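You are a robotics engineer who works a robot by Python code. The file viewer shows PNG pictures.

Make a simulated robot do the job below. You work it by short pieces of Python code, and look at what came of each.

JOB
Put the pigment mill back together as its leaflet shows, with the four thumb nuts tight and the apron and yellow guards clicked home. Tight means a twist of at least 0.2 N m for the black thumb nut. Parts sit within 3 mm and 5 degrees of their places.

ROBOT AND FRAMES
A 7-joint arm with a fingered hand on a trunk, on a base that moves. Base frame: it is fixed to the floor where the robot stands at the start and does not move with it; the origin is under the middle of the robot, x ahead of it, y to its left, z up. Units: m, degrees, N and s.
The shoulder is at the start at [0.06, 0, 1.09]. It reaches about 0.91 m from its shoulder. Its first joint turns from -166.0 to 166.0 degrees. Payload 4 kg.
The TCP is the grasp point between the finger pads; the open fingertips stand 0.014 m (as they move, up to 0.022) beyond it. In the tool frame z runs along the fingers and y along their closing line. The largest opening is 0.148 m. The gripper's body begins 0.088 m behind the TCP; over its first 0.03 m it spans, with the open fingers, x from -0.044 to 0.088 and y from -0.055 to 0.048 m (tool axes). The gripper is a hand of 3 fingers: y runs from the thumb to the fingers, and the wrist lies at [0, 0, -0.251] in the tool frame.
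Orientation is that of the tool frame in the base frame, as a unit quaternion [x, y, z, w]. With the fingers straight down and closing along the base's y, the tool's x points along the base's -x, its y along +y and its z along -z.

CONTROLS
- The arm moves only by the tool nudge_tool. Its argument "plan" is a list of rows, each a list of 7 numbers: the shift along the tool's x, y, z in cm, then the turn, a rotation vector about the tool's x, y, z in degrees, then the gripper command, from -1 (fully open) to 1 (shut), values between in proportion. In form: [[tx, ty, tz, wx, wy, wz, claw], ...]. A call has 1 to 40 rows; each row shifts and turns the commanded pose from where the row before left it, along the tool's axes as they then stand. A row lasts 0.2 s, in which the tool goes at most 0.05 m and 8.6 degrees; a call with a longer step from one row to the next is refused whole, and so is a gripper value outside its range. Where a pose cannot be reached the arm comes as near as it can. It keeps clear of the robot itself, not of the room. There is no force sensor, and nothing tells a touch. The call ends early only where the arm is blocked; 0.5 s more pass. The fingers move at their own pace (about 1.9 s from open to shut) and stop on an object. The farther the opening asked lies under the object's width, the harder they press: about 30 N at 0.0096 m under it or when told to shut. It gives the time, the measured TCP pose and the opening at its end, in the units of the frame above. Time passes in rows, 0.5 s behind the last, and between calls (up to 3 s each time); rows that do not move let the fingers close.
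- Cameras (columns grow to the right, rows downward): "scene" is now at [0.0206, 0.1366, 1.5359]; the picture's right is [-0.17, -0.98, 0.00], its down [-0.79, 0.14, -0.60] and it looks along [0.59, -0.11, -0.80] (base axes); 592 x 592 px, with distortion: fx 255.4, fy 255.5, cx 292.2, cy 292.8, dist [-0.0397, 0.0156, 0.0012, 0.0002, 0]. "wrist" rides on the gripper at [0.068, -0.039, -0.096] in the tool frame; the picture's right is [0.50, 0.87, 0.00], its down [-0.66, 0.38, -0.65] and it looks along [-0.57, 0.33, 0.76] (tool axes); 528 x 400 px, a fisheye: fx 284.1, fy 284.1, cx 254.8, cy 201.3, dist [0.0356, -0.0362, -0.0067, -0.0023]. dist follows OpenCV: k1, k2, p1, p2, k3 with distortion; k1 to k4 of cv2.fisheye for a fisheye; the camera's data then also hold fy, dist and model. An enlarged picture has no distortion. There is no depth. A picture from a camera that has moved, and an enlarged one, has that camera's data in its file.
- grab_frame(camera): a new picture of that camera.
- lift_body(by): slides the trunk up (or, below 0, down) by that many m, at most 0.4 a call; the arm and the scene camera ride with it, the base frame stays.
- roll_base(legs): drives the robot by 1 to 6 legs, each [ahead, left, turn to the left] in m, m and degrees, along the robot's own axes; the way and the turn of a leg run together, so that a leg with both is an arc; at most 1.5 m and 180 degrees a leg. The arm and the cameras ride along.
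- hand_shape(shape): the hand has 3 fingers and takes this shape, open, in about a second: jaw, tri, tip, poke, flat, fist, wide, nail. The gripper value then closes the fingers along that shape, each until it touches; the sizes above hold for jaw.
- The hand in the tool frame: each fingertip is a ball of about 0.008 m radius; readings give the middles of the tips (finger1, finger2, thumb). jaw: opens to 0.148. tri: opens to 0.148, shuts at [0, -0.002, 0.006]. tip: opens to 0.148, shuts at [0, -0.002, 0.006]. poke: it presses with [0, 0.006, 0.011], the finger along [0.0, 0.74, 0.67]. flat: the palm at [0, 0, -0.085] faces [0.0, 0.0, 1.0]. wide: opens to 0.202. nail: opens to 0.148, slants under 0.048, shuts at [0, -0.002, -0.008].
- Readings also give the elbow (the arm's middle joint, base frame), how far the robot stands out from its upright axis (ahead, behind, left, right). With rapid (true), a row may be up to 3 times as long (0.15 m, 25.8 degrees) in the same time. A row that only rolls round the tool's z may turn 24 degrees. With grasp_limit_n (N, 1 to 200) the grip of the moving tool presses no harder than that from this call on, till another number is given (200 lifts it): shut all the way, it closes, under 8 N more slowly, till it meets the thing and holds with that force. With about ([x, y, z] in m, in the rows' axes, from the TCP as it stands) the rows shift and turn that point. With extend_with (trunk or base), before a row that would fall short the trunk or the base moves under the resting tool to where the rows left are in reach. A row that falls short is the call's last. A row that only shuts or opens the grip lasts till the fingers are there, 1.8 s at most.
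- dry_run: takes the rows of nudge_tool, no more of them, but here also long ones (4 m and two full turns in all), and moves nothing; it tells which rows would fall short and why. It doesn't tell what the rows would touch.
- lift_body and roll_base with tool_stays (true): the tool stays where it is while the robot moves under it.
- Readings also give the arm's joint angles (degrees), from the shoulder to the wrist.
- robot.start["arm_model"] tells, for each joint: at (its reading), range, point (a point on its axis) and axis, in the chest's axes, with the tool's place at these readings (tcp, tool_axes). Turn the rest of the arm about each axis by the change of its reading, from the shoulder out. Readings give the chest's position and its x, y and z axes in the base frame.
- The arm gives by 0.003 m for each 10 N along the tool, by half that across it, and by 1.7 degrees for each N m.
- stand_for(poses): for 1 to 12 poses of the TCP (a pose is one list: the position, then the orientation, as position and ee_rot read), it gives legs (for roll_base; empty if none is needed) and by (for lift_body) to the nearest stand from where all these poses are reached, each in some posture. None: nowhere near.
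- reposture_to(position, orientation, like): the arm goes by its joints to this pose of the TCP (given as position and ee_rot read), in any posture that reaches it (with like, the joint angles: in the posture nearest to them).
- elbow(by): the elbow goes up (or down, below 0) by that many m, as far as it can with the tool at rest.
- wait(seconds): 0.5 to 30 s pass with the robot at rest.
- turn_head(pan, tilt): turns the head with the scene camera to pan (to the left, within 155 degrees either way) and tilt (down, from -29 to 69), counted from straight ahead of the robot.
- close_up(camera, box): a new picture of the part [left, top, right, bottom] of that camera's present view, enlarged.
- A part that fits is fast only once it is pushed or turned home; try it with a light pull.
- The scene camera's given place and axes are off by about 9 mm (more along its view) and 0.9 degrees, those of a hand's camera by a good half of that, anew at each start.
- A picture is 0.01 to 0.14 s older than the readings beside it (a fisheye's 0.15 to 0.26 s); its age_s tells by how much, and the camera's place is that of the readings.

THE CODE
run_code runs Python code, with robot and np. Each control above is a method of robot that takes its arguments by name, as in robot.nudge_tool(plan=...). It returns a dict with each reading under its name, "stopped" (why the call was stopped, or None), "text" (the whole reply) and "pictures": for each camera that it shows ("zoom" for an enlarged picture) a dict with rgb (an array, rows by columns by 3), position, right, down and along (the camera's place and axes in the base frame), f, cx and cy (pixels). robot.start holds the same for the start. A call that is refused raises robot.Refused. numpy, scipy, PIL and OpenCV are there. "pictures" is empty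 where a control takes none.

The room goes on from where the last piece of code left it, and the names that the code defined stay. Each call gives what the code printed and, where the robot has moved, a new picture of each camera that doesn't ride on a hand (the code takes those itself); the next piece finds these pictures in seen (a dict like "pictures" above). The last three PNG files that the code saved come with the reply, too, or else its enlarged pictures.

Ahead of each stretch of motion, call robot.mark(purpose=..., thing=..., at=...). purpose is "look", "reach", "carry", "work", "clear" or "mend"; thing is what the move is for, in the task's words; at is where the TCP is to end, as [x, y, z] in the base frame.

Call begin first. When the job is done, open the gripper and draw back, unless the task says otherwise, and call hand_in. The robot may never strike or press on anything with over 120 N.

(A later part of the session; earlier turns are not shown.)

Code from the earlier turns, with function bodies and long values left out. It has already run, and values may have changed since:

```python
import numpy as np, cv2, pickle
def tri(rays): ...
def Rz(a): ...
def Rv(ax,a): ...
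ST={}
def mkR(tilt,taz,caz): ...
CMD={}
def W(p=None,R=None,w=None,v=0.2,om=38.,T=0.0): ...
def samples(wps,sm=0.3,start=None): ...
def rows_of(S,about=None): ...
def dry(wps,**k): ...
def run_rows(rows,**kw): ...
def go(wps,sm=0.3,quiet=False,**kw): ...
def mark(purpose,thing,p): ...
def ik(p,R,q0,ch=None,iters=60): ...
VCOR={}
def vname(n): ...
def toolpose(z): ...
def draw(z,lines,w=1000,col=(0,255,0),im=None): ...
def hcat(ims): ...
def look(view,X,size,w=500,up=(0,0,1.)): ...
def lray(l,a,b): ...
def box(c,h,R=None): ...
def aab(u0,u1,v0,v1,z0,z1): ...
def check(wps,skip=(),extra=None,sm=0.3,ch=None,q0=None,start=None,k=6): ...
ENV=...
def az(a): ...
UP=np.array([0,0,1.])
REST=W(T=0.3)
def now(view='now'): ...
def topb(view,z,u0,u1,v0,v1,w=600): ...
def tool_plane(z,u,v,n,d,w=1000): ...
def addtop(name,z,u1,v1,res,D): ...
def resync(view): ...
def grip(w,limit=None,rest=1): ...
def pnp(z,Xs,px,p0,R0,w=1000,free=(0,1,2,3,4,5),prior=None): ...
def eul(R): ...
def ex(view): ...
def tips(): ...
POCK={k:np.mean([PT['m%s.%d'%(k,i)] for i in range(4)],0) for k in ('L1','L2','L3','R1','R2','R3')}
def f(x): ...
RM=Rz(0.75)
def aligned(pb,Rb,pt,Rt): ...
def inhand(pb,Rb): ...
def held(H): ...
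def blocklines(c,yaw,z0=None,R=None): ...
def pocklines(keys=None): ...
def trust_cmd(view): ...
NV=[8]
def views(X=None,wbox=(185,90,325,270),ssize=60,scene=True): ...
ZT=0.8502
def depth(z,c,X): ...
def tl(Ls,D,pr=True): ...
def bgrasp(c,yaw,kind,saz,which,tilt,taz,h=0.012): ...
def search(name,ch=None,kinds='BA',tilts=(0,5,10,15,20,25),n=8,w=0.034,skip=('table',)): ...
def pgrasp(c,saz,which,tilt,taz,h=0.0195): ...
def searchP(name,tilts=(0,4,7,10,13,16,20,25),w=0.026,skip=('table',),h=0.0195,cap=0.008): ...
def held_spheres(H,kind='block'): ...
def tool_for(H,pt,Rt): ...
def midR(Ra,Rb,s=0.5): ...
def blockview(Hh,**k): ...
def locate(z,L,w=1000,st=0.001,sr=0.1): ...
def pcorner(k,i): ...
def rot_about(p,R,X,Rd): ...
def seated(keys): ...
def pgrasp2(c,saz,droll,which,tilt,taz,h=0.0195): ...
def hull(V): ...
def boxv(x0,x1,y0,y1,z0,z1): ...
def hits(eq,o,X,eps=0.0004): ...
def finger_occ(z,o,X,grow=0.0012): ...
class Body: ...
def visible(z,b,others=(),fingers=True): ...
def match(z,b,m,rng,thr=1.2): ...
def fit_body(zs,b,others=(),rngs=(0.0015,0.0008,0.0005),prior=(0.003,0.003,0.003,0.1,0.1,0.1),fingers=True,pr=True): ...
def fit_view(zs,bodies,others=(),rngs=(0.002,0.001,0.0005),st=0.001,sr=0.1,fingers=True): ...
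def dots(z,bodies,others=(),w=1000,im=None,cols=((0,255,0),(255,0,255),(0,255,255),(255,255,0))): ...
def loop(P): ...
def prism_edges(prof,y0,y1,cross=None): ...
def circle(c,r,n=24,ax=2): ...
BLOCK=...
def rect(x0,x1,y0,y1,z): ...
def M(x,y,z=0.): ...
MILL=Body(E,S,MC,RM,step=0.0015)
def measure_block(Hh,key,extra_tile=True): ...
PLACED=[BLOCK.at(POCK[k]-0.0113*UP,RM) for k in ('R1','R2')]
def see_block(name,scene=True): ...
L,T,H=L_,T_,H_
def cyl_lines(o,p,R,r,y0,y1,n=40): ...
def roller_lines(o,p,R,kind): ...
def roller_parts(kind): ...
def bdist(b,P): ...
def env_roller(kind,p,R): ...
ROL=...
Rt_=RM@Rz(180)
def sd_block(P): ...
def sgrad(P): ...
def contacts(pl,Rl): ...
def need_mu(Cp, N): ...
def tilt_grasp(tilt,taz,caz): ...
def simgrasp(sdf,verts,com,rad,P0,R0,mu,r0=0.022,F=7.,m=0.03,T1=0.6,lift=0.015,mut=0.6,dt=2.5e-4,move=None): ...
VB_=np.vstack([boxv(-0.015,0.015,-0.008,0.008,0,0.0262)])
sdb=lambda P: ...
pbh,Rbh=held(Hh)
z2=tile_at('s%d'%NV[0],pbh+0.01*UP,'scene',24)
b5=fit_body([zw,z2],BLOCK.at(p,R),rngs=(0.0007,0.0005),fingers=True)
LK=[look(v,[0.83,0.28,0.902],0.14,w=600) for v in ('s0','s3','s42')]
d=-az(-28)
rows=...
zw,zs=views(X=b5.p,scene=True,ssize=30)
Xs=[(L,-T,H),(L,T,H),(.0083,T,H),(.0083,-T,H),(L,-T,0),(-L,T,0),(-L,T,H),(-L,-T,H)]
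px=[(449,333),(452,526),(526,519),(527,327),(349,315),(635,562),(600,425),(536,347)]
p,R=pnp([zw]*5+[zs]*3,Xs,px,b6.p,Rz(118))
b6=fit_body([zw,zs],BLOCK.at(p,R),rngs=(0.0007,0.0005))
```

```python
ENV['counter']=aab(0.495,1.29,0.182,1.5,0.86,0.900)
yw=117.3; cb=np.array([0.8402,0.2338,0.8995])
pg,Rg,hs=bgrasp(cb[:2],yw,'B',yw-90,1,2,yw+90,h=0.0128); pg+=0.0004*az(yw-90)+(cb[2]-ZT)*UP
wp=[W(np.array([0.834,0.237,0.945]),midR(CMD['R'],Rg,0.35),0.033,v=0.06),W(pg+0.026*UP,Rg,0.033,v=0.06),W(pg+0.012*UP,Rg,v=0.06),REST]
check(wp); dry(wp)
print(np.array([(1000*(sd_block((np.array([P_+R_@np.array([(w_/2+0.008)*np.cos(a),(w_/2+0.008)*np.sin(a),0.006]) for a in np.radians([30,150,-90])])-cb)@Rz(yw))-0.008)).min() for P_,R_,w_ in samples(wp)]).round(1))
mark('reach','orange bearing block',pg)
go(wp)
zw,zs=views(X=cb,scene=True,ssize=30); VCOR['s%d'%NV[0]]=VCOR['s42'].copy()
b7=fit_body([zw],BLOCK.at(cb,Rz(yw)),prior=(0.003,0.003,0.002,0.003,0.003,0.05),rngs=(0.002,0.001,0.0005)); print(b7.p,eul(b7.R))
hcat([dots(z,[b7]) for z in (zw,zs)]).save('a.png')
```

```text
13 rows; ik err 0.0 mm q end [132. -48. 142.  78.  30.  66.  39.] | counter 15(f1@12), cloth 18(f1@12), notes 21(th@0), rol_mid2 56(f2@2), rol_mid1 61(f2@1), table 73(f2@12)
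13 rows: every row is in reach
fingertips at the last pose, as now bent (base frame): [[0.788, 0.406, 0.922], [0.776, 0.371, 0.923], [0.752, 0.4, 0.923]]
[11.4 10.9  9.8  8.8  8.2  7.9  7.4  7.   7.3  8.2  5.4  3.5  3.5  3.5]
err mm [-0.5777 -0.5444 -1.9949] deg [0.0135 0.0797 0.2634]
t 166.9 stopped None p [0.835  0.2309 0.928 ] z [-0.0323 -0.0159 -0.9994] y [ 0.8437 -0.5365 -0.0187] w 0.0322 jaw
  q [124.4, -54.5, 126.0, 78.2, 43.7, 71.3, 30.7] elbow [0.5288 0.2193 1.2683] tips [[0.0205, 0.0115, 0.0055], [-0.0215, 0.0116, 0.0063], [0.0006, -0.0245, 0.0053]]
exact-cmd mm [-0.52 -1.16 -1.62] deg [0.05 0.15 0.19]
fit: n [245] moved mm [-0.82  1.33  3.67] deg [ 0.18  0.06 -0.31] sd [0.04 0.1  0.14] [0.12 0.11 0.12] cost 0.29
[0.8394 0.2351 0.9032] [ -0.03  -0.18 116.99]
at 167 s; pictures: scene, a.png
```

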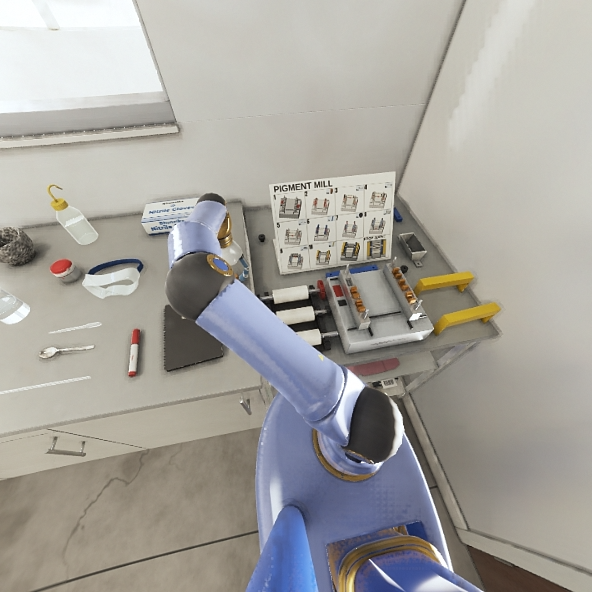

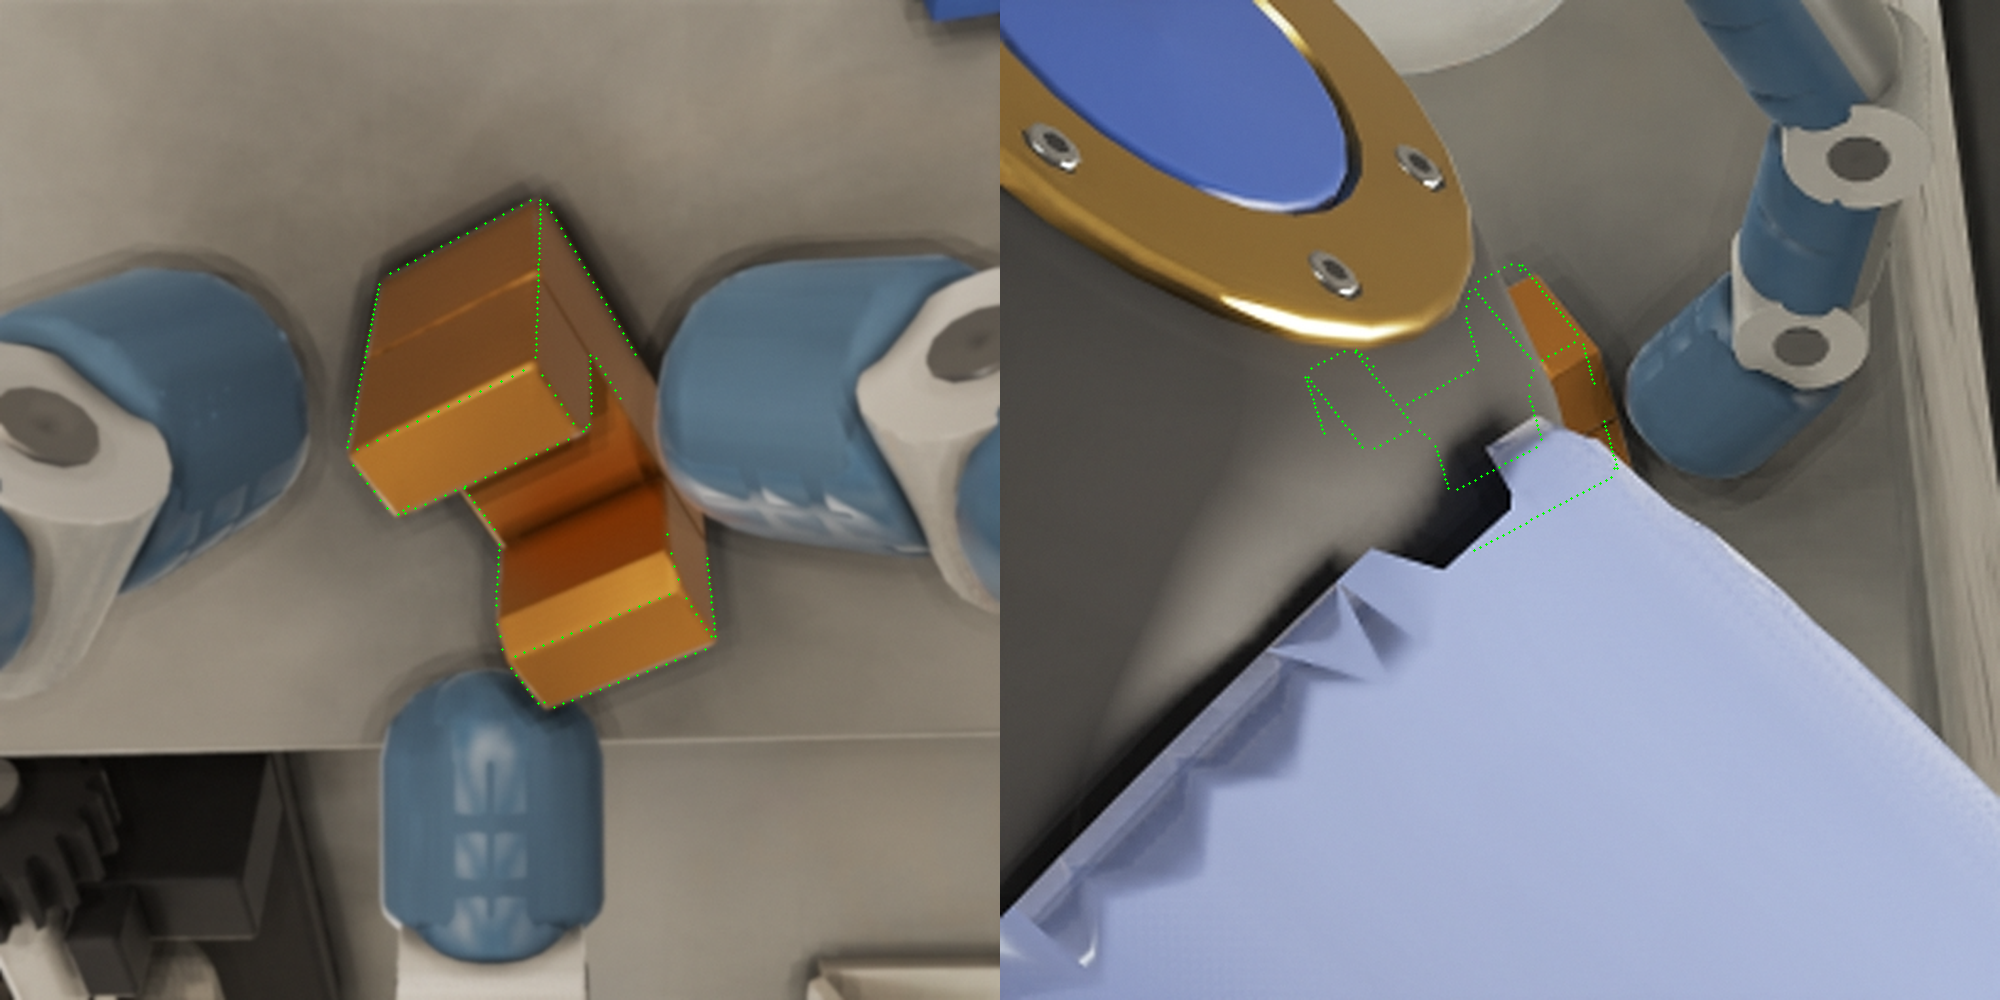

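```python
yw=eul(b7.R)[2]
pg,Rg,hs=bgrasp(b7.p[:2],yw,'B',yw-90,1,2,yw+90,h=0.0140); pg+=0.0004*az(yw-90); pg[2]=b7.p[2]+0.0173
go([W(pg,Rg,v=0.03)],quiet=True)
grip(0.0,limit=10)
zw,zs=views(X=cb,scene=False)
b2=fit_body([zw],b7,rngs=(0.002,0.001,0.0005)); print(b2.p,eul(b2.R))
pt,Rt=toolpose(zw)
print('tips in block frame mm',[(1000*b2.R.T@(pt+Rt@np.array(t)-b2.p)).round(1) for t in ST['fingertips']])
dots(zw,[b2]).save('a.png')
Hh=(CMD['R'].T@(b2.p-pt),CMD['R'].T@b2.R)
p,R=tool_for(Hh,POCK['L1']+0.006*UP,Rt_)
wp=[W(CMD['p']+0.04*UP,None,v=0.1),W(np.array([0.81,0.15,1.01]),midR(CMD['R'],R,0.3),v=0.22),W(np.array([0.745,-0.07,1.045]),midR(CMD['R'],R,0.95),v=0.22),W(p+0.05*UP,R),W(p,R,v=0.08),REST]
CMD['w']=0.02; check(wp,skip=('counter',),extra=held_spheres(Hh)); CMD['w']=0.0; dry(wp)
```

```text
err mm [-0.0387 -0.822  -1.667 ] deg [ 0.1549  0.0134 -0.0005]
t 169.3 width 0.0197 r [0.0203 0.0114 0.0147] z [0.0067 0.0039 0.0041] None
exact-cmd mm [-0.22  0.23 -1.93] deg [0.15 0.11 0.  ]
fit: n [202] moved mm [-0.11 -1.01  1.26] deg [-2.85  5.1  -2.94] sd [0.05 0.12 0.15] [0.18 0.15 0.1 ] cost 0.22
[0.8393 0.2341 0.9044] [  5.8    0.19 114.05]
tips in block frame mm [array([  1.2, -14.4,  10.1]), array([-8.6, 12.8, 11.1]), array([13. , 13.9, 10.9])]
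18 rows; ik err 0.0 mm q end [156. -25. 127. 111.  28.  58. -76.] | railL 5(held@17), blkL2 7(th@17), studL1 9(f2@15), cloth 15(f1@0), notes 22(th@0), mill 42(held@17)
18 rows: every row is in reach
fingertips at the last pose, as now bent (base frame): [[0.735, 0.047, 0.973], [0.751, 0.023, 0.973], [0.73, 0.017, 0.973]]
at 169 s; pictures: scene, a.png
```

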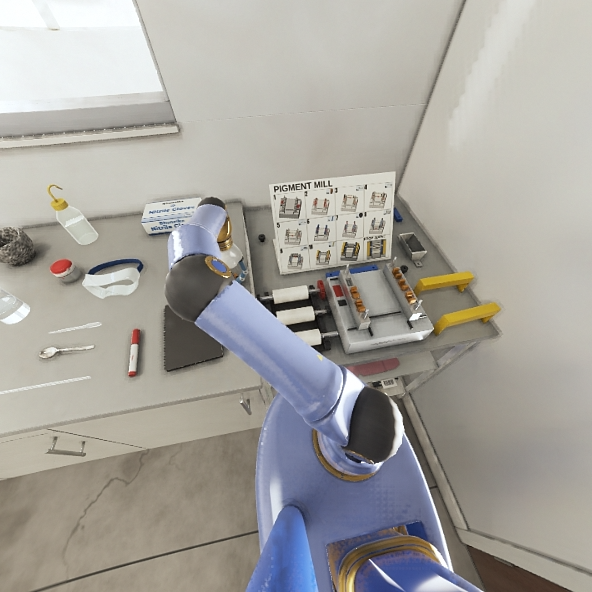

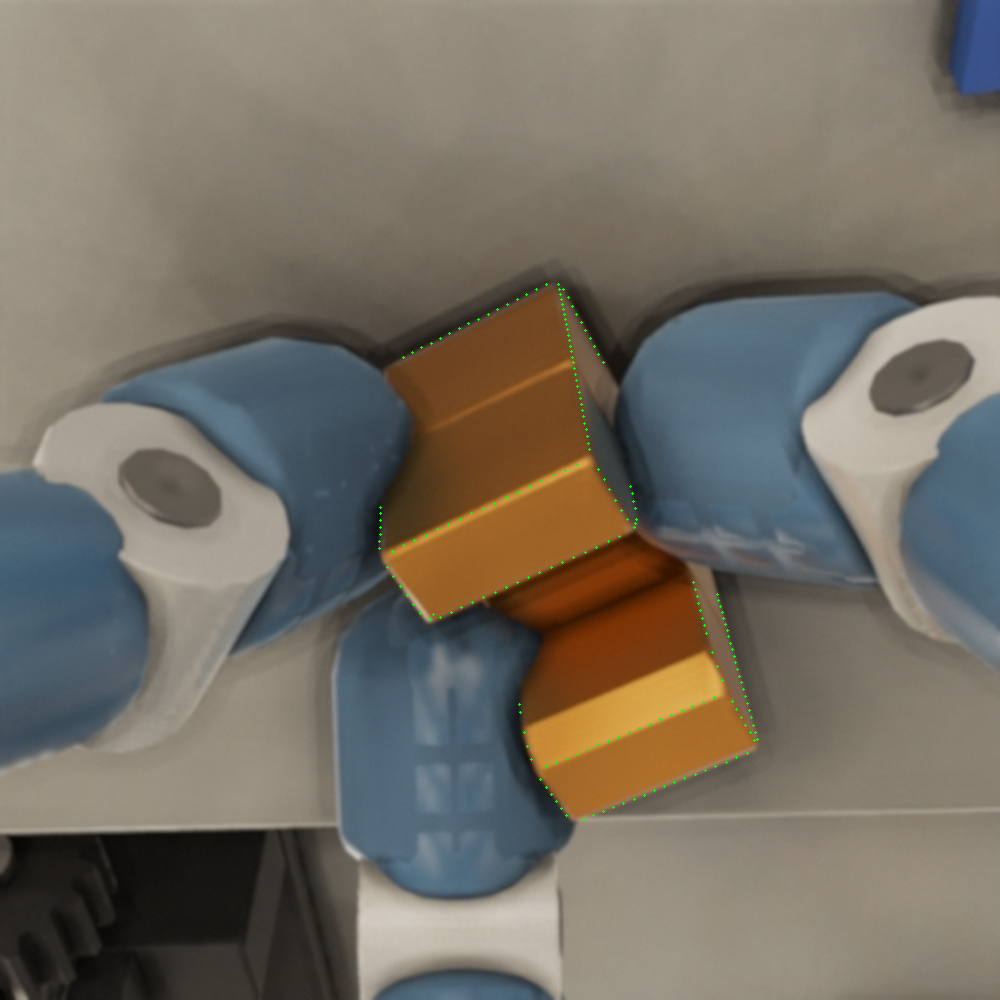

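```python
mark('carry','orange bearing block',p-0.009*UP)
go(wp)
def measure_block(Hh,key,scene_fit=True):
    zw,zs=views(X=POCK[key]+0.01*UP,ssize=50); b=BLOCK.at(*held(Hh)); VCOR[vname(zs['name'])]=VCOR['s42'].copy()
    fit_view([zw],[MILL]+PLACED,[b],rngs=(0.003,0.002,0.001,0.0005),st=0.002)
    pt,Rt=toolpose(zw); b=BLOCK.at(pt+CMD['R']@Hh[0],b.R)
    b=fit_body([zw],b,[MILL]+PLACED,rngs=(0.002,0.001,0.0005))
    print('block in pocket frame mm',(1000*RM.T@(b.p-POCK[key])).round(2),'deg',eul(RM.T@b.R))
    hcat([dots(z,[b,MILL]+PLACED) for z in (zw,zs)]).save('a.png')
    return b,zw,zs
b,zw,zs=measure_block(Hh,'L1')
```

```text
err mm [-0.9187 -1.9782 -1.6875] deg [ 0.3317  0.2607 -0.1158]
t 173.0 stopped None p [ 0.7307 -0.1219  0.9766] z [-0.0069  0.0721 -0.9974] y [0.8333 0.5518 0.0341] w 0.0199 jaw
  q [149.8, -31.4, 116.2, 110.8, 35.7, 62.1, -83.2] elbow [0.5238 0.0669 1.3694] tips [[0.018, 0.0093, 0.0062], [-0.0093, 0.0029, 0.0041], [0.0, -0.0133, 0.0034]]
exact-cmd mm [ 0.51 -1.34 -1.07] deg [ 0.19  0.26 -0.29]
view w54 n 177 shift mm [-0.2  -0.35 -0.6 ] deg [-0.06 -0.12 -0.11] cost 0.31
fit: n [193] moved mm [-0.64  0.7  -0.21] deg [-1.02  0.26  1.08] sd [0.12 0.06 0.18] [0.17 0.18 0.12] cost 0.31
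block in pocket frame mm [-0.84  0.37  5.2 ] deg [   1.02   -0.28 -178.92]
at 173 s; pictures: scene, a.png
```

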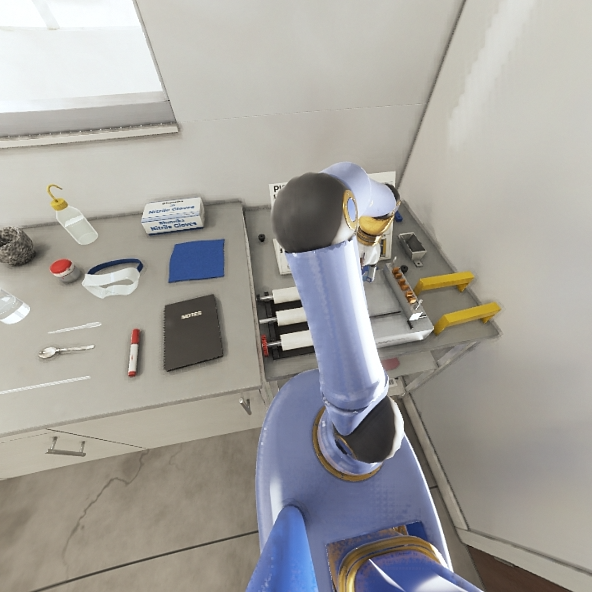

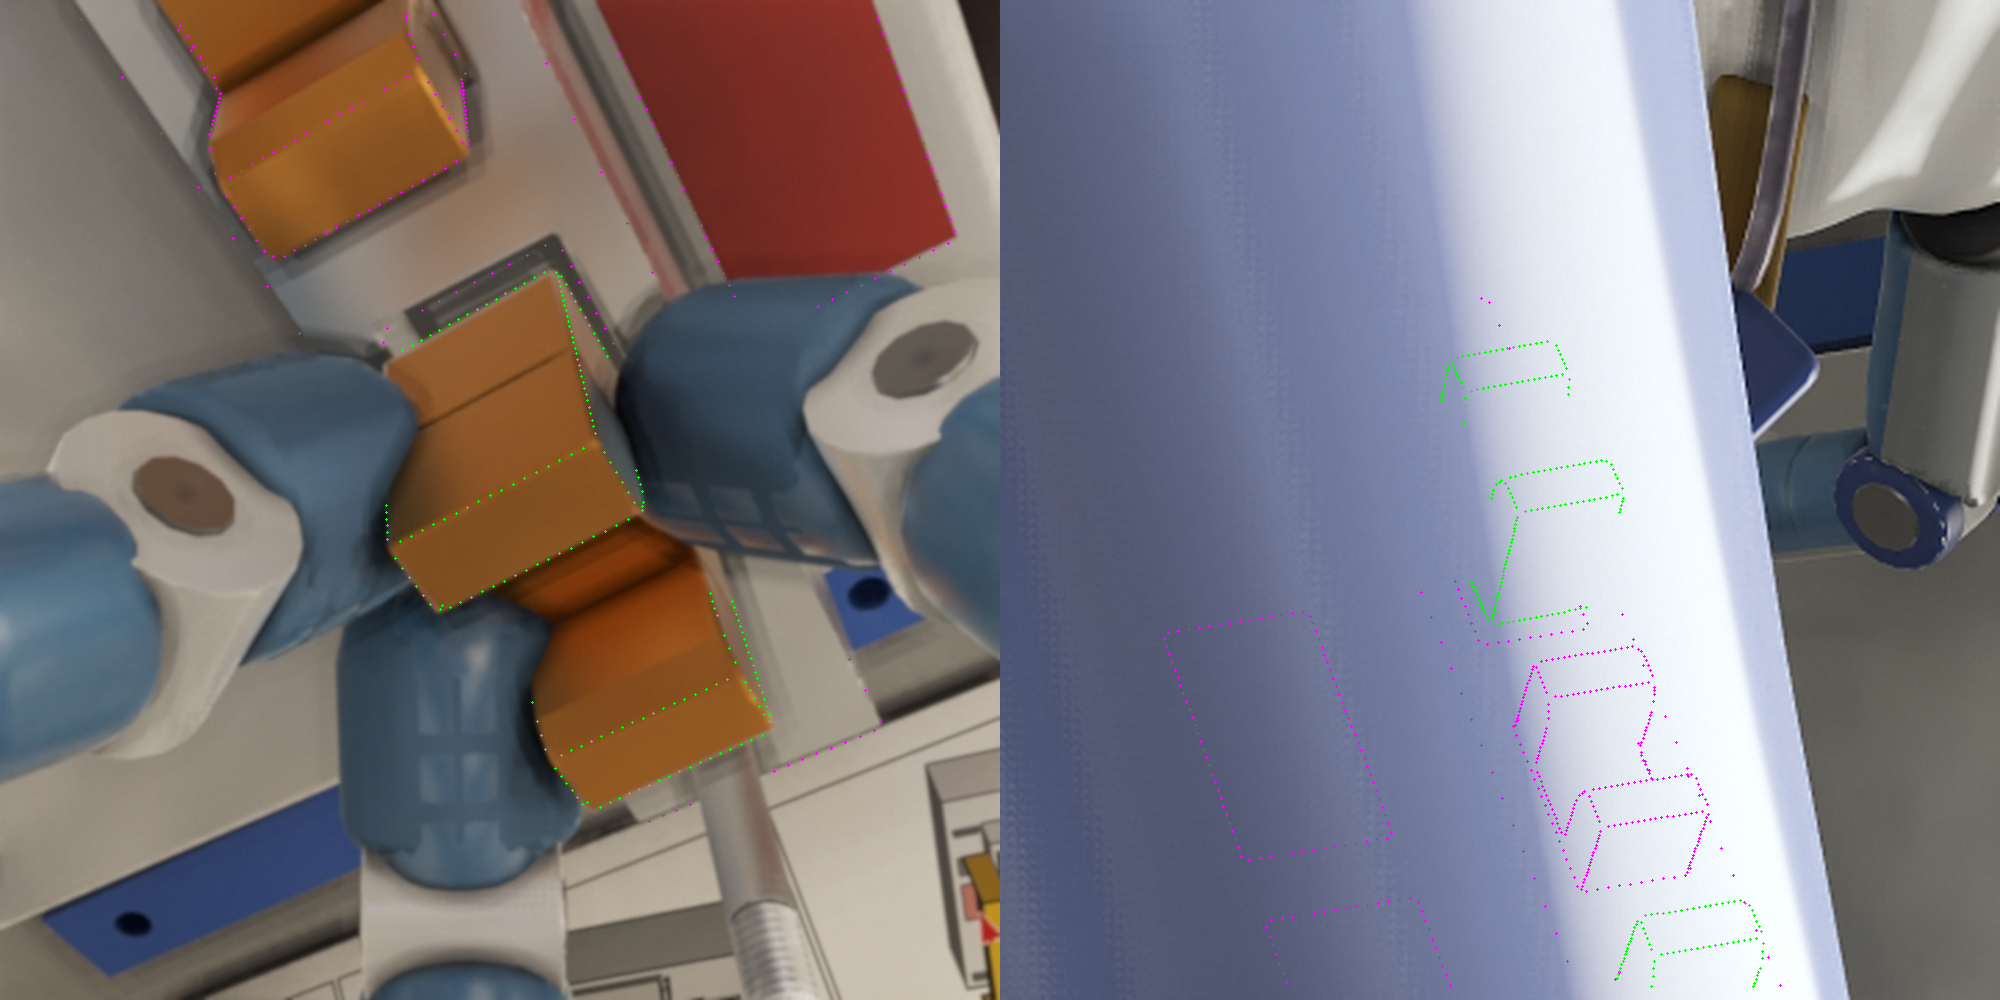

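```python
def reloc(z,b,Lst,**k):
    pt0,Rt0=toolpose(z); Hl=(Rt0.T@(b.p-pt0),Rt0.T@b.R); locate(z,Lst,**k); pt1,Rt1=toolpose(z); return b.at(pt1+Rt1@Hl[0],Rt1@Hl[1])
b=reloc(zw,b,[(pcorner('L1',2),(556,233)),(pcorner('L1',3),(372,325)),(M(0.067,0.117,-0.0364),(956,235)),(M(0.0948,0.0892,0),(882,724))],st=0.002,sr=0.2)
print('block in pocket frame mm',(1000*RM.T@(b.p-POCK['L1'])).round(2),'deg',eul(RM.T@b.R))
dots(zw,[b,MILL]+PLACED).save('a.png')
```

```text
locate shift mm [ 0.65 -0.05 -0.05] deg [0.   0.03 0.09] res [0.13 0.17 0.04 0.04]
block in pocket frame mm [-0.21  0.31  5.15] deg [   1.01   -0.31 -178.83]
at 173 s; pictures: a.png
```

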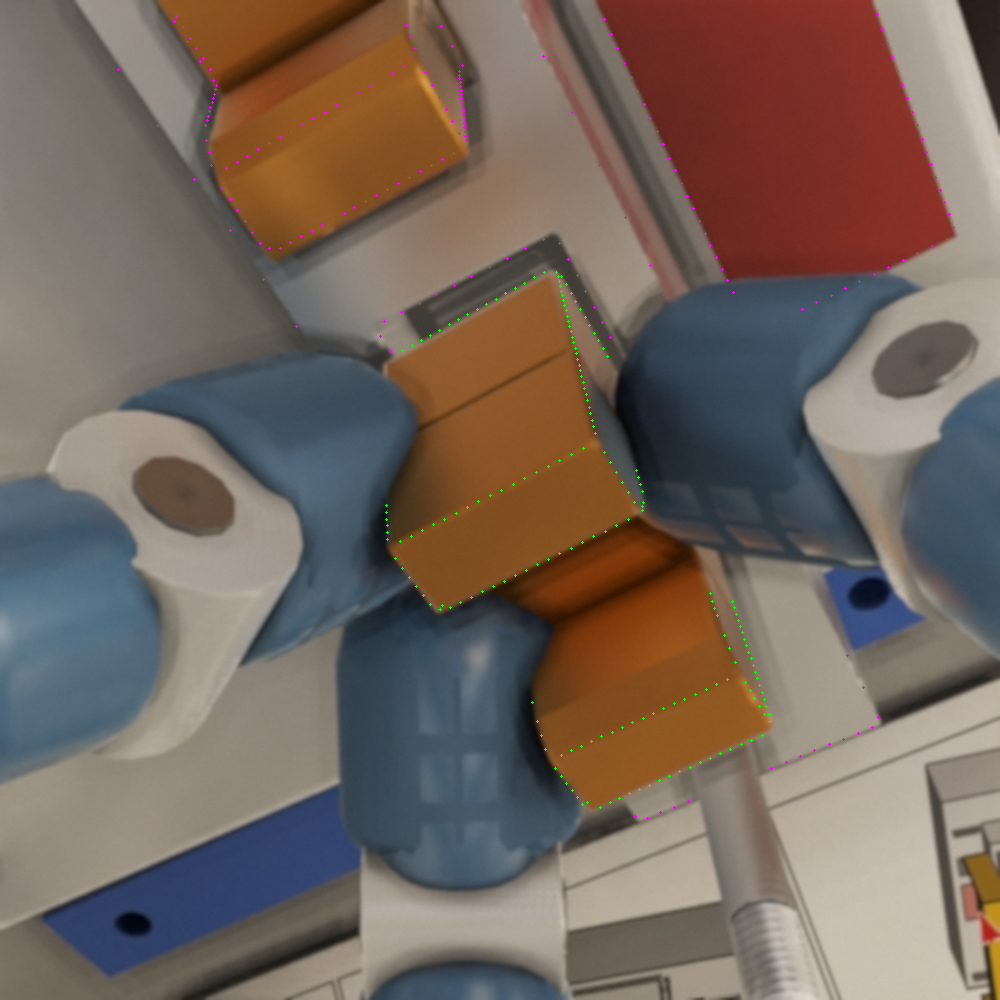

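```python
pt,Rt=toolpose(zw); Hh=(CMD['R'].T@(b.p-pt),CMD['R'].T@b.R)
p,R=aligned(b.p,b.R,POCK['L1']+0.0008*UP,Rt_)
go([W(p,R,v=0.015,om=8),REST],quiet=True); tips()
def measure_block(Hh,key,vc0=None):
    zw,_=views(scene=False); b=BLOCK.at(*held(Hh))
    if vc0 is not None: VCOR[vname(zw['name'])]=VCOR[vname(zw['name'])]+vc0
    fit_view([zw],[MILL],[b]+PLACED,rngs=(0.001,0.0005),st=0.002)
    pt,Rt=toolpose(zw); b=BLOCK.at(pt+CMD['R']@Hh[0],b.R)
    b=fit_body([zw],b,[MILL]+PLACED,rngs=(0.001,0.0005))
    print('block in pocket frame mm',(1000*RM.T@(b.p-POCK[key])).round(2),'deg',eul(RM.T@b.R))
    dots(zw,[b,MILL]+PLACED).save('a.png')
    return b,zw
b,zw=measure_block(Hh,'L1',np.array([0.00045,-0.0004,-0.00065,0,0,0]))
```

```text
err mm [-0.0481 -0.65   -2.1204] deg [-0.1787  0.0896  0.2746]
w 0.0196 r [0.0203 0.0097 0.0127] z [0.0062 0.0041 0.0043]
exact-cmd mm [ 0.46 -0.55 -1.93] deg [-0.16  0.13  0.19]
view w55 n 91 shift mm [ 0.9   0.07 -0.79] deg [0.08 0.1  0.05] cost 0.15
fit: n [156] moved mm [-0.59  0.23  0.18] deg [0.35 0.38 0.89] sd [0.34 0.1  0.29] [0.23 0.33 0.13] cost 0.34
block in pocket frame mm [0.32 0.29 0.19] deg [  -0.35   -0.37 -179.11]
at 174 s; pictures: scene, a.png
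```

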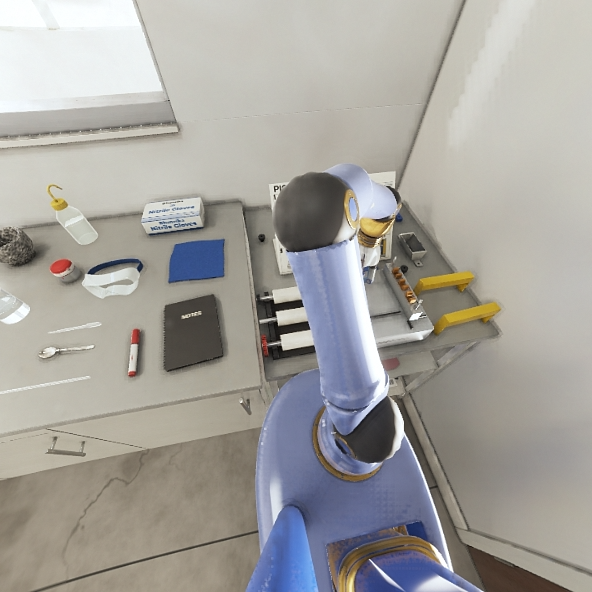

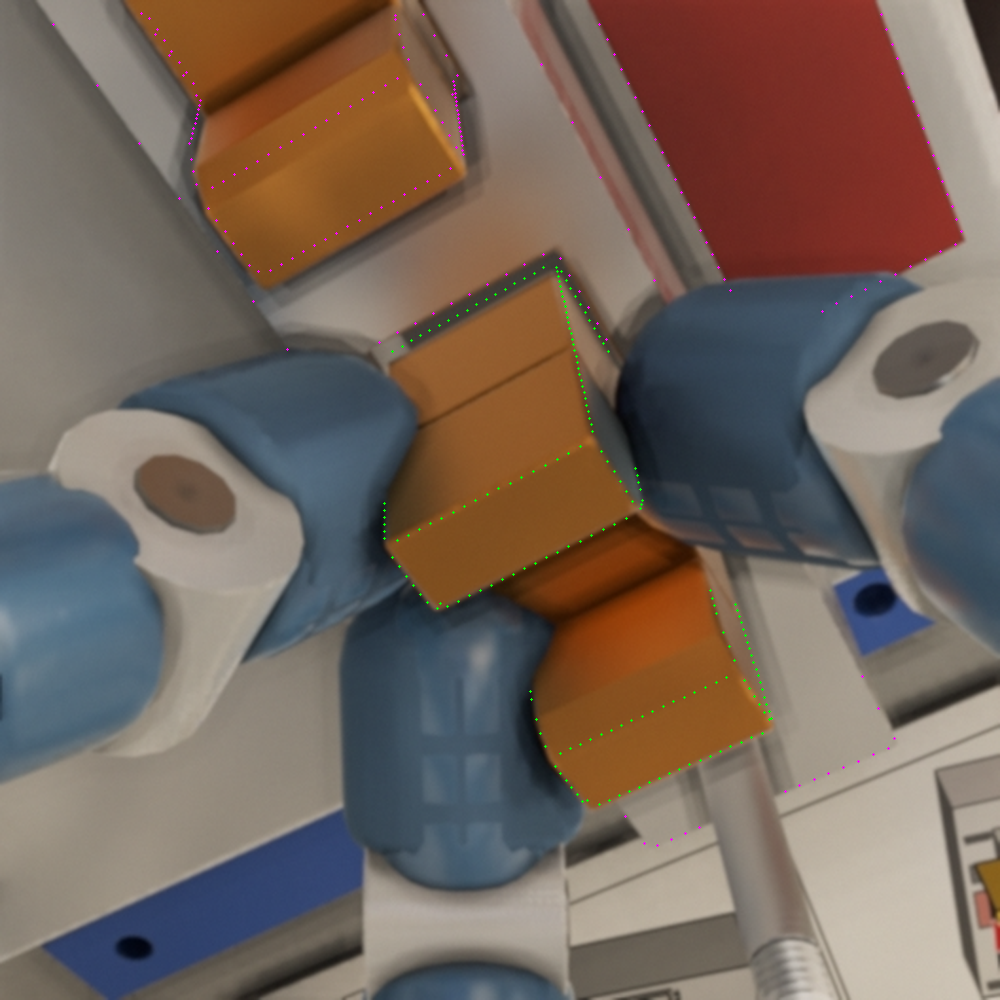

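```python
pt,Rt=toolpose(zw)
p,R=aligned(b.p+RM@np.array([0.0003,0,0]),b.R,POCK['L1']+0.0002*UP,midR(b.R,Rt_,0.8))
go([W(p,R,T=0.3),W(p-0.0033*UP,R,v=0.01),REST],quiet=True); tips()
b,zw=measure_block(Hh,'L1',np.array([0.0013,-0.0003,-0.0014,0.0014,0.0017,0.0008]))
draw(zw,[]).save('b.png')
```

```text
err mm [-1.2569 -0.245   0.7413] deg [0.0938 0.0169 0.0939]
w 0.0196 r [0.0203 0.0099 0.0127] z [0.0062 0.0037 0.0043]
exact-cmd mm [ 0.33 -1.25 -0.79] deg [ 0.03 -0.09 -0.02]
view w56 n 90 shift mm [-0.02 -0.21 -0.67] deg [0.08 0.02 0.03] cost 0.3
fit: n [158] moved mm [-0.32  0.35  0.17] deg [0.61 0.12 0.79] sd [0.33 0.11 0.27] [0.24 0.33 0.13] cost 0.33
block in pocket frame mm [-0.1  -0.03 -3.75] deg [  -0.33    0.18 -179.92]
at 176 s; pictures: scene, a.png, b.png
```

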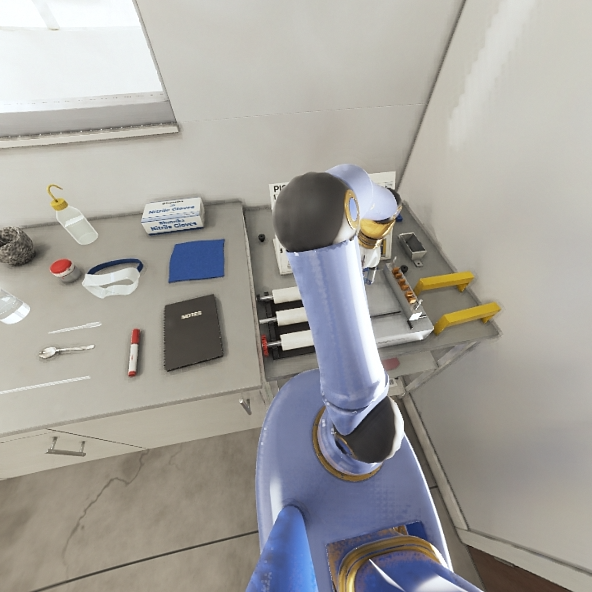

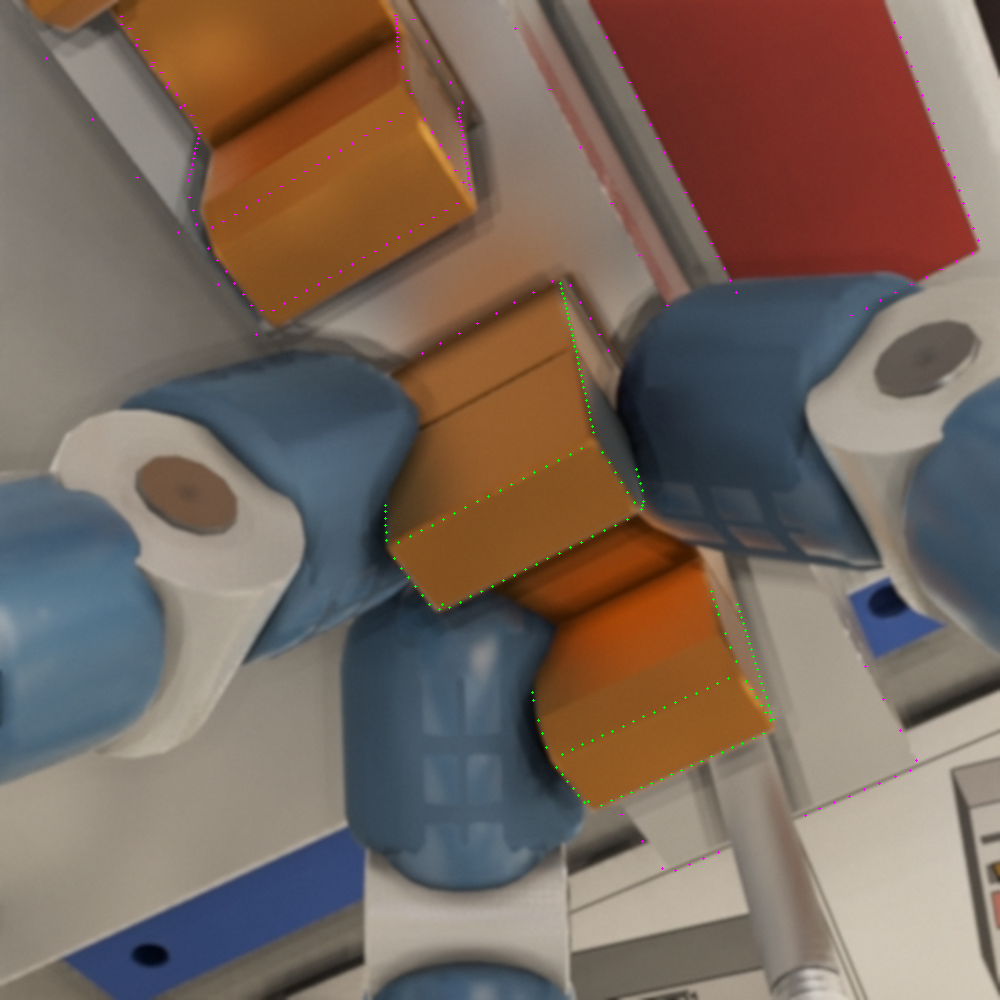

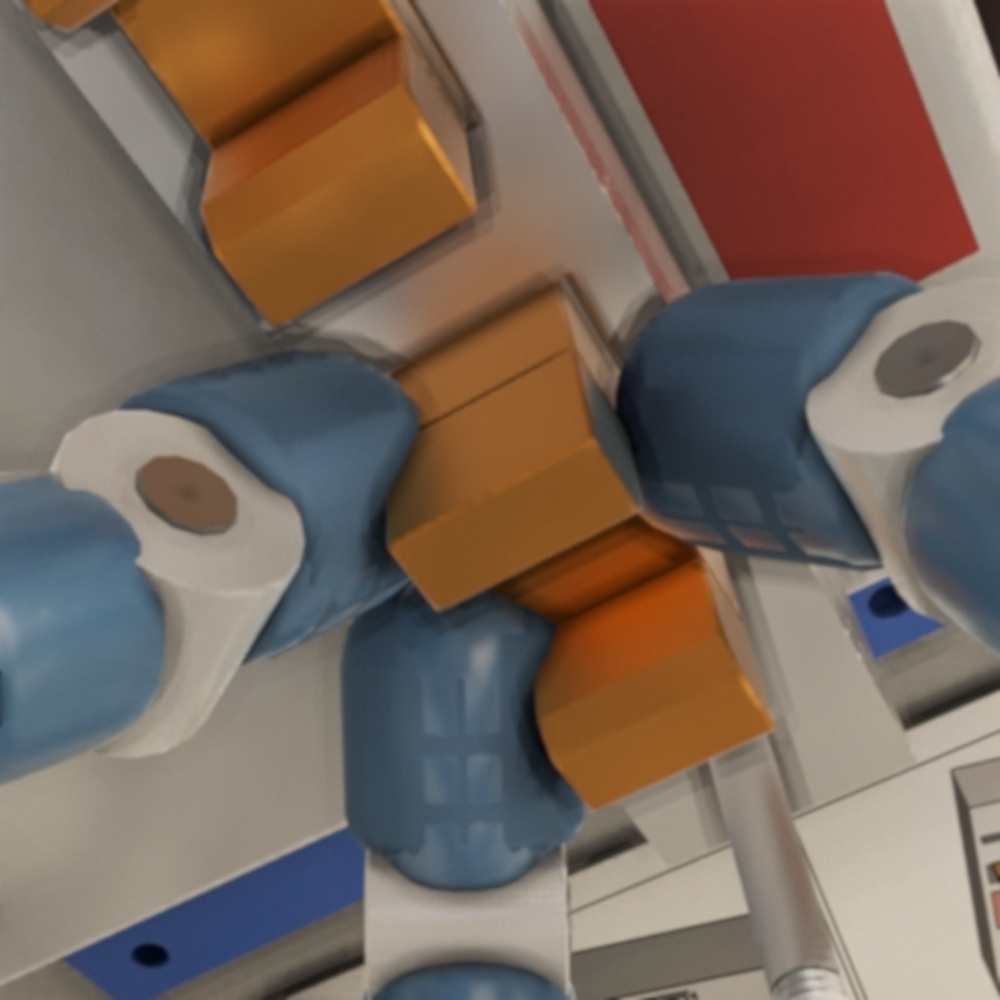

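```python
mark('clear','orange bearing block',CMD['p']+0.06*UP)
vc=VCOR[vname(zw['name'])].copy()
grip(0.029,rest=2)
zw,_=views(scene=False); VCOR[vname(zw['name'])]=vc
bb=BLOCK.at(POCK['L1']-0.0113*UP,RM)
dots(zw,[bb,MILL],PLACED).save('a.png')
```

```text
t 177.6 width 0.027 r [0.0221 0.0137 0.0174] z [0.0055 0.003  0.0033] None
exact-cmd mm [ 0.42 -1.27 -0.57] deg [-0.02 -0.07 -0.03]
at 178 s; pictures: scene, a.png
```

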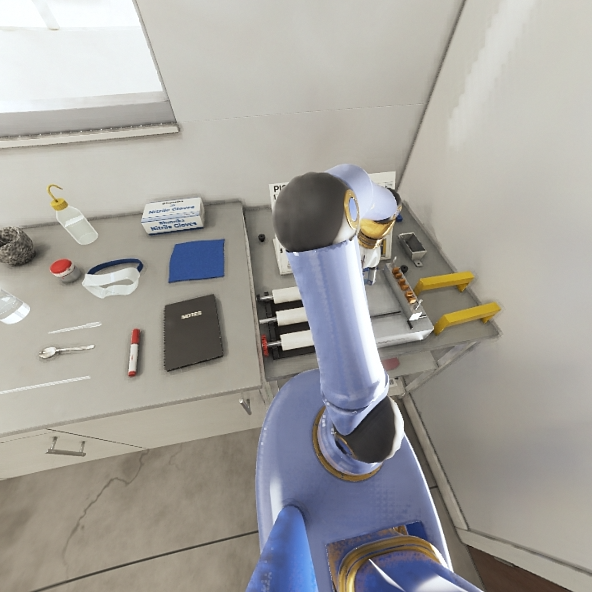

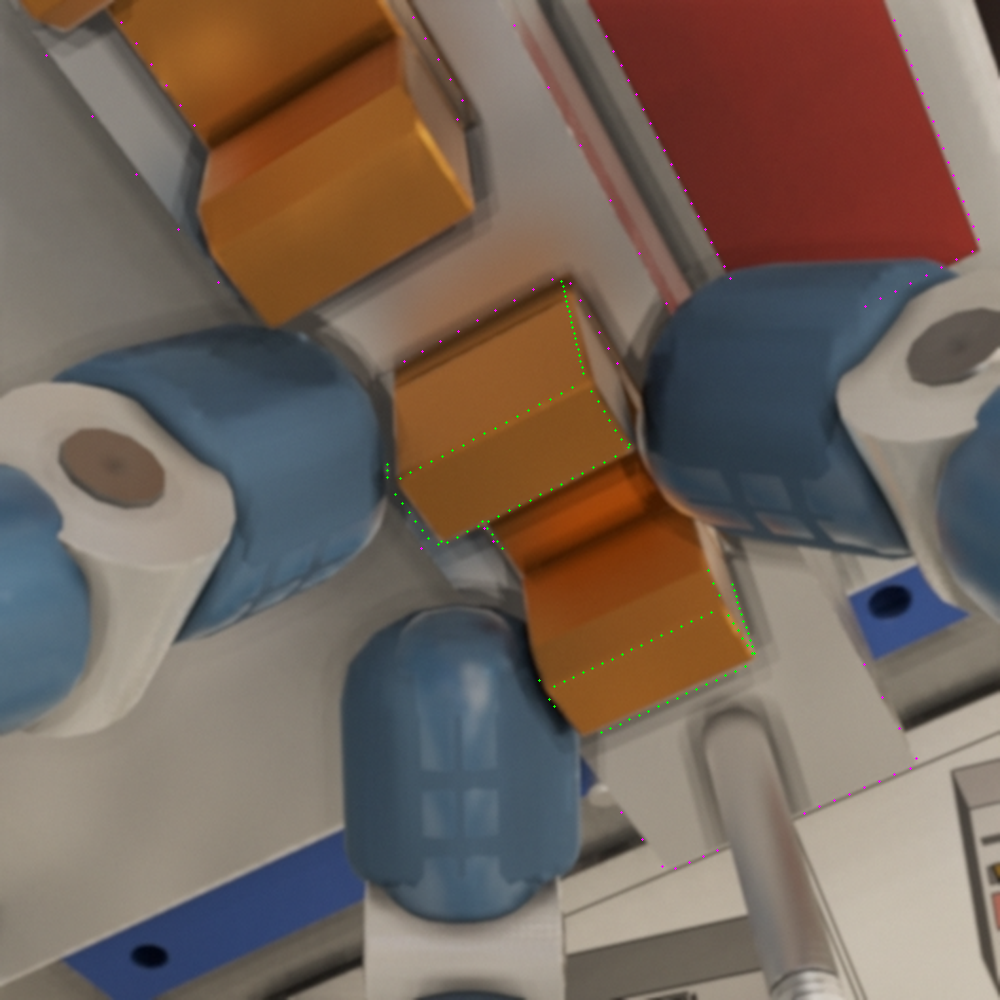

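```python
PLACED.append(bb); ENV['blkL1']=box(POCK['L1']+0.0075*UP,[0.015,0.008,0.0075],RM)
ZS=0.0007+0.006   # shaft axis above the rail when seated
SEAT={'rear':M(0.0452,0,ZS),'mid':M(0,0,ZS),'front':M(-0.0452,0,ZS)}
def rgrasp(c,yaw,which,tilt=0,dz=0.0,dy=0.0):
    """single finger toward the robot; tilt about the roller axis"""
    R=mkR(tilt,yaw,yaw+180-(60,-60,180)[which]); ds=Rv(az(yaw+90),-tilt)@az(yaw+180)
    return c+dy*az(yaw+90)-0.0092*ds-R[:,2]*(0.006+dz),R
q=np.array(ST['joint angles'])
for which in (0,2):
    print('which',which); st=(CMD['p'],CMD['R'],0.029); q0=q
    for kind,tilt in (('rear',0),('mid',45),('front',45)):
        p1,R1=rgrasp(ROL[kind][0],0.9,which); p2,R2=rgrasp(SEAT[kind],0.75,which,tilt)
        wp=[W(st[0]-0.07*st[1][:,2],None,v=0.15),W(p1+0.11*UP,R1,0.072),W(p1,R1,0.072,v=0.12)]
        q0=check(wp,start=st,q0=q0,skip=('rol_'+kind,'railL'))
        wp=[W(p1+0.15*UP,None,0.058),W(p2+0.08*UP,R2),W(p2,R2,v=0.1),W(None,None,0.07)]
        q0=check(wp,start=(p1,R1,0.058),q0=q0,skip=('rol_'+kind,)); st=(p2,R2,0.07)
```

```text
which 0
14 rows; ik err 0.0 mm q end [ 99. -29. 103. 143.  47.  41. -35.] | blkL1 -0(f1@0), blkL2 5(th@0), studL1 11(f2@0), rol_front0 16(f1@14), rack-1 19(f2@14), rack1 19(f1@14)
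17 rows; ik err 0.0 mm q end [162. -34. 122. 105.  34.  60. -54.] | studR1 13(f2@17), studL1 14(f1@17), railL 16(f1@17), railR 17(f2@17), rol_front0 19(f2@0), blkR1 22(f2@17)
15 rows; ik err 0.0 mm q end [132. -40. 128. 111.  41.  51. -27.] | rol_front0 11(th@15), studR1 13(f2@0), studL1 14(f1@0), railR 17(f2@0), rack1 19(f1@15), rack-1 20(f2@15)
16 rows; ik err 0.0 mm q end [  66.    6.   18.  146.   98.   31. -139.] | studL3 5(cam@16), mill 12(th@16), rol_front0 15(th@0), rack1 23(f1@0), rack-1 23(f2@0), blkL2 25(f1@16)
15 rows; ik err 14.2 mm q end [121. -31. 122. 127.  40.  42. -27.] | studL3 -6(th@5), rol_rear0 10(th@15), mill 12(th@0), blkL3 12(th@5), rol_mid0 17(f1@15), rack-1 19(f2@15)
16 rows; ik err 41.5 mm q end [  50.    2.   -7.  147.   91.   37. -140.] | mill 12(th@16), rol_rear0 14(th@0), rol_mid0 19(f2@0), rack-1 23(f2@0), rack1 23(f1@0), blkL3 25(f1@16)
which 2
29 rows; ik err 0.0 mm q end [ 97. -73.  83. 143.  74.  81.  60.] | blkL1 -0(f1@0), blkL2 5(th@0), studL1 11(f2@0), rol_front0 16(th@29), rack-1 19(f1@29), rack1 19(th@29)
17 rows; ik err 0.0 mm q end [151. -57.  95. 105.  58.  77.  48.] | studR1 13(f1@17), studL1 14(th@17), railL 16(th@17), railR 17(f1@17), rol_front0 19(th@0), blkR1 22(f1@17)
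15 rows; ik err 0.0 mm q end [118. -67.  97. 111.  71.  76.  74.] | rol_front0 11(f2@15), studR1 13(f1@0), studL1 14(th@0), railR 17(f1@0), rack1 19(th@15), rack-1 20(f1@15)
16 rows; ik err 0.0 mm q end [160. -18. 106. 146.  99.  50. -15.] | mill 12(f2@16), rol_front0 15(f2@0), rack1 23(th@0), rack-1 23(f1@0), blkL2 25(th@16), blkR2 25(f1@16)
15 rows; ik err 15.0 mm q end [141. -22. 147. 127.  20.  36. 110.] | studL3 -6(f2@5), rol_rear0 10(f2@15), mill 12(f2@0), blkL3 12(f2@5), rol_mid0 17(th@15), rack-1 19(f1@15)
16 rows; ik err 44.5 mm q end [139.  38.  93. 147. -45.   2. 108.] | mill 12(f2@16), rol_rear0 14(f2@0), rol_mid0 19(th@0), rack-1 23(f1@0), rack1 23(th@0), blkL3 25(th@16)
at 178 s; pictures: none, as the robot has not moved
```

```python
def chest_at(u,v,head=0.): return np.array([u,v,1.09]),Rz(head)
for (u,v) in ((0.17,-0.02),(0.16,-0.08)):
  ch=chest_at(u,v)
  for which in (0,2):
    print('base',u,v,'which',which); p1,R1=rgrasp(ROL['rear'][0],0.9,which)
    q0,e=ik(p1+0.11*UP,R1,[15,20,25,110,-10,50,120-(120,0,0)[which]+10],ch); print(q0.round(0),e)
    st=(p1+0.11*UP,R1,0.072)
    for kind,tilt in (('rear',0),('mid',45),('front',45)):
        p1,R1=rgrasp(ROL[kind][0],0.9,which); p2,R2=rgrasp(SEAT[kind],0.75,which,tilt)
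        wp=([W(st[0]-0.04*st[1][:,2],None,v=0.15),W(st[0]-0.04*st[1][:,2]+0.05*UP,None,v=0.15)] if kind!='rear' else [])+[W(p1+0.11*UP,R1,0.072),W(p1,R1,0.072,v=0.12)]
        q0=check(wp,start=st,q0=q0,skip=('rol_'+kind,'railL'),ch=ch,k=3)
        wp=[W(p1+0.15*UP,None,0.058),W(p2+0.08*UP,R2),W(p2,R2,v=0.1),W(None,None,0.07)]
        q0=check(wp,start=(p1,R1,0.058),q0=q0,skip=('rol_'+kind,),ch=ch,k=3); st=(p2,R2,0.07)
```

```text
base 0.17 -0.02 which 0
[ 12.  13.  27. 113.  -7.  56.  17.] 1.6852309979515233e-07
7 rows; ik err 0.0 mm q end [  8.  25.  23. 120. -15.  38.  24.] | rol_front0 16(f1@7), rack-1 19(f2@7), rack1 19(f1@7)
17 rows; ik err 0.0 mm q end [ 29.  39.  17.  79. -12.  64. -11.] | studR1 13(f2@17), studL1 14(f1@17), railL 16(f1@17)
16 rows; ik err 0.0 mm q end [  3.  46.  18.  80. -16.  56.  18.] | rol_front0 11(th@16), studR1 13(f2@0), studL1 14(f1@0)
16 rows; ik err 0.0 mm q end [  65.   19.   37.  132.  117.   13. -147.] | studL3 5(cam@16), mill 12(th@16), rol_front0 15(th@0)
16 rows; ik err 0.0 mm q end [ 19.  39.  39. 102. -31.  50.  33.] | studL3 5(cam@0), rol_rear0 10(th@16), mill 12(th@0)
16 rows; ik err 0.0 mm q end [  68.   13.   34.  139.  111.   20. -144.] | mill 12(th@16), rol_rear0 14(th@0), rol_mid0 19(f2@0)
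base 0.17 -0.02 which 2
[ 12.  13.  27. 113.  -7.  56. 137.] 1.6863459992856998e-07
7 rows; ik err 0.0 mm q end [  8.  25.  23. 120. -15.  38. 144.] | rol_front0 16(th@7), rack-1 19(f1@7), rack1 19(th@7)
17 rows; ik err 0.0 mm q end [ 29.  39.  17.  79. -12.  64. 109.] | studR1 13(f1@17), studL1 14(th@17), railL 16(th@17)
16 rows; ik err 0.0 mm q end [  3.  46.  18.  80. -16.  56. 138.] | rol_front0 11(f2@16), studR1 13(f1@0), studL1 14(th@0)
16 rows; ik err 0.0 mm q end [ 65.  19.  37. 132. 117.  13. -27.] | mill 12(f2@16), rol_front0 15(f2@0), rack1 23(th@0)
16 rows; ik err 0.0 mm q end [ 19.  39.  39. 102. -31.  50. 153.] | rol_rear0 10(f2@16), mill 12(f2@0), rol_mid0 17(th@16)
16 rows; ik err 0.0 mm q end [ 68.  13.  34. 139. 111.  20. -24.] | mill 12(f2@16), rol_rear0 14(f2@0), rol_mid0 19(th@0)
base 0.16 -0.08 which 0
[  4.  17.  28. 107.  -9.  58.  27.] 7.776454638222294e-07
7 rows; ik err 0.0 mm q end [  0.  28.  24. 114. -17.  41.  33.] | rol_front0 16(f1@7), rack-1 19(f2@7), rack1 19(f1@7)
17 rows; ik err 0.0 mm q end [ 24.  38.  18.  81. -13.  63.  -4.] | studR1 13(f2@17), studL1 14(f1@17), railL 16(f1@17)
16 rows; ik err 0.0 mm q end [ -3.  50.  19.  74. -17.  60.  24.] | rol_front0 11(th@16), studR1 13(f2@0), studL1 14(f1@0)
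16 rows; ik err 0.0 mm q end [  44.   15.   25.  135.  138.   14. -158.] | studL3 5(cam@16), mill 12(th@16), rol_front0 15(th@0)
16 rows; ik err 0.0 mm q end [ 13.  44.  42.  96. -35.  54.  41.] | studL3 5(cam@0), rol_rear0 10(th@16), mill 12(th@0)
16 rows; ik err 0.0 mm q end [  49.    9.   26.  143.  132.   19. -154.] | mill 12(th@16), rol_rear0 14(th@0), rol_mid0 19(f2@0)
base 0.16 -0.08 which 2
[  4.  17.  28. 107.  -9.  58. 147.] 7.779511030752615e-07
7 rows; ik err 0.0 mm q end [  0.  28.  24. 114. -17.  41. 153.] | rol_front0 16(th@7), rack-1 19(f1@7), rack1 19(th@7)
17 rows; ik err 0.0 mm q end [ 24.  38.  18.  81. -13.  63. 116.] | studR1 13(f1@17), studL1 14(th@17), railL 16(th@17)
16 rows; ik err 0.0 mm q end [ -3.  50.  19.  74. -17.  60. 144.] | rol_front0 11(f2@16), studR1 13(f1@0), studL1 14(th@0)
16 rows; ik err 0.0 mm q end [ 44.  15.  25. 135. 138.  14. -38.] | mill 12(f2@16), rol_front0 15(f2@0), rack1 23(th@0)
16 rows; ik err 0.0 mm q end [ 13.  44.  42.  96. -35.  54. 161.] | rol_rear0 10(f2@16), mill 12(f2@0), rol_mid0 17(th@16)
16 rows; ik err 0.0 mm q end [ 49.   9.  26. 143. 132.  19. -34.] | mill 12(f2@16), rol_rear0 14(f2@0), rol_mid0 19(th@0)
at 178 s; pictures: none, as the robot has not moved
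```

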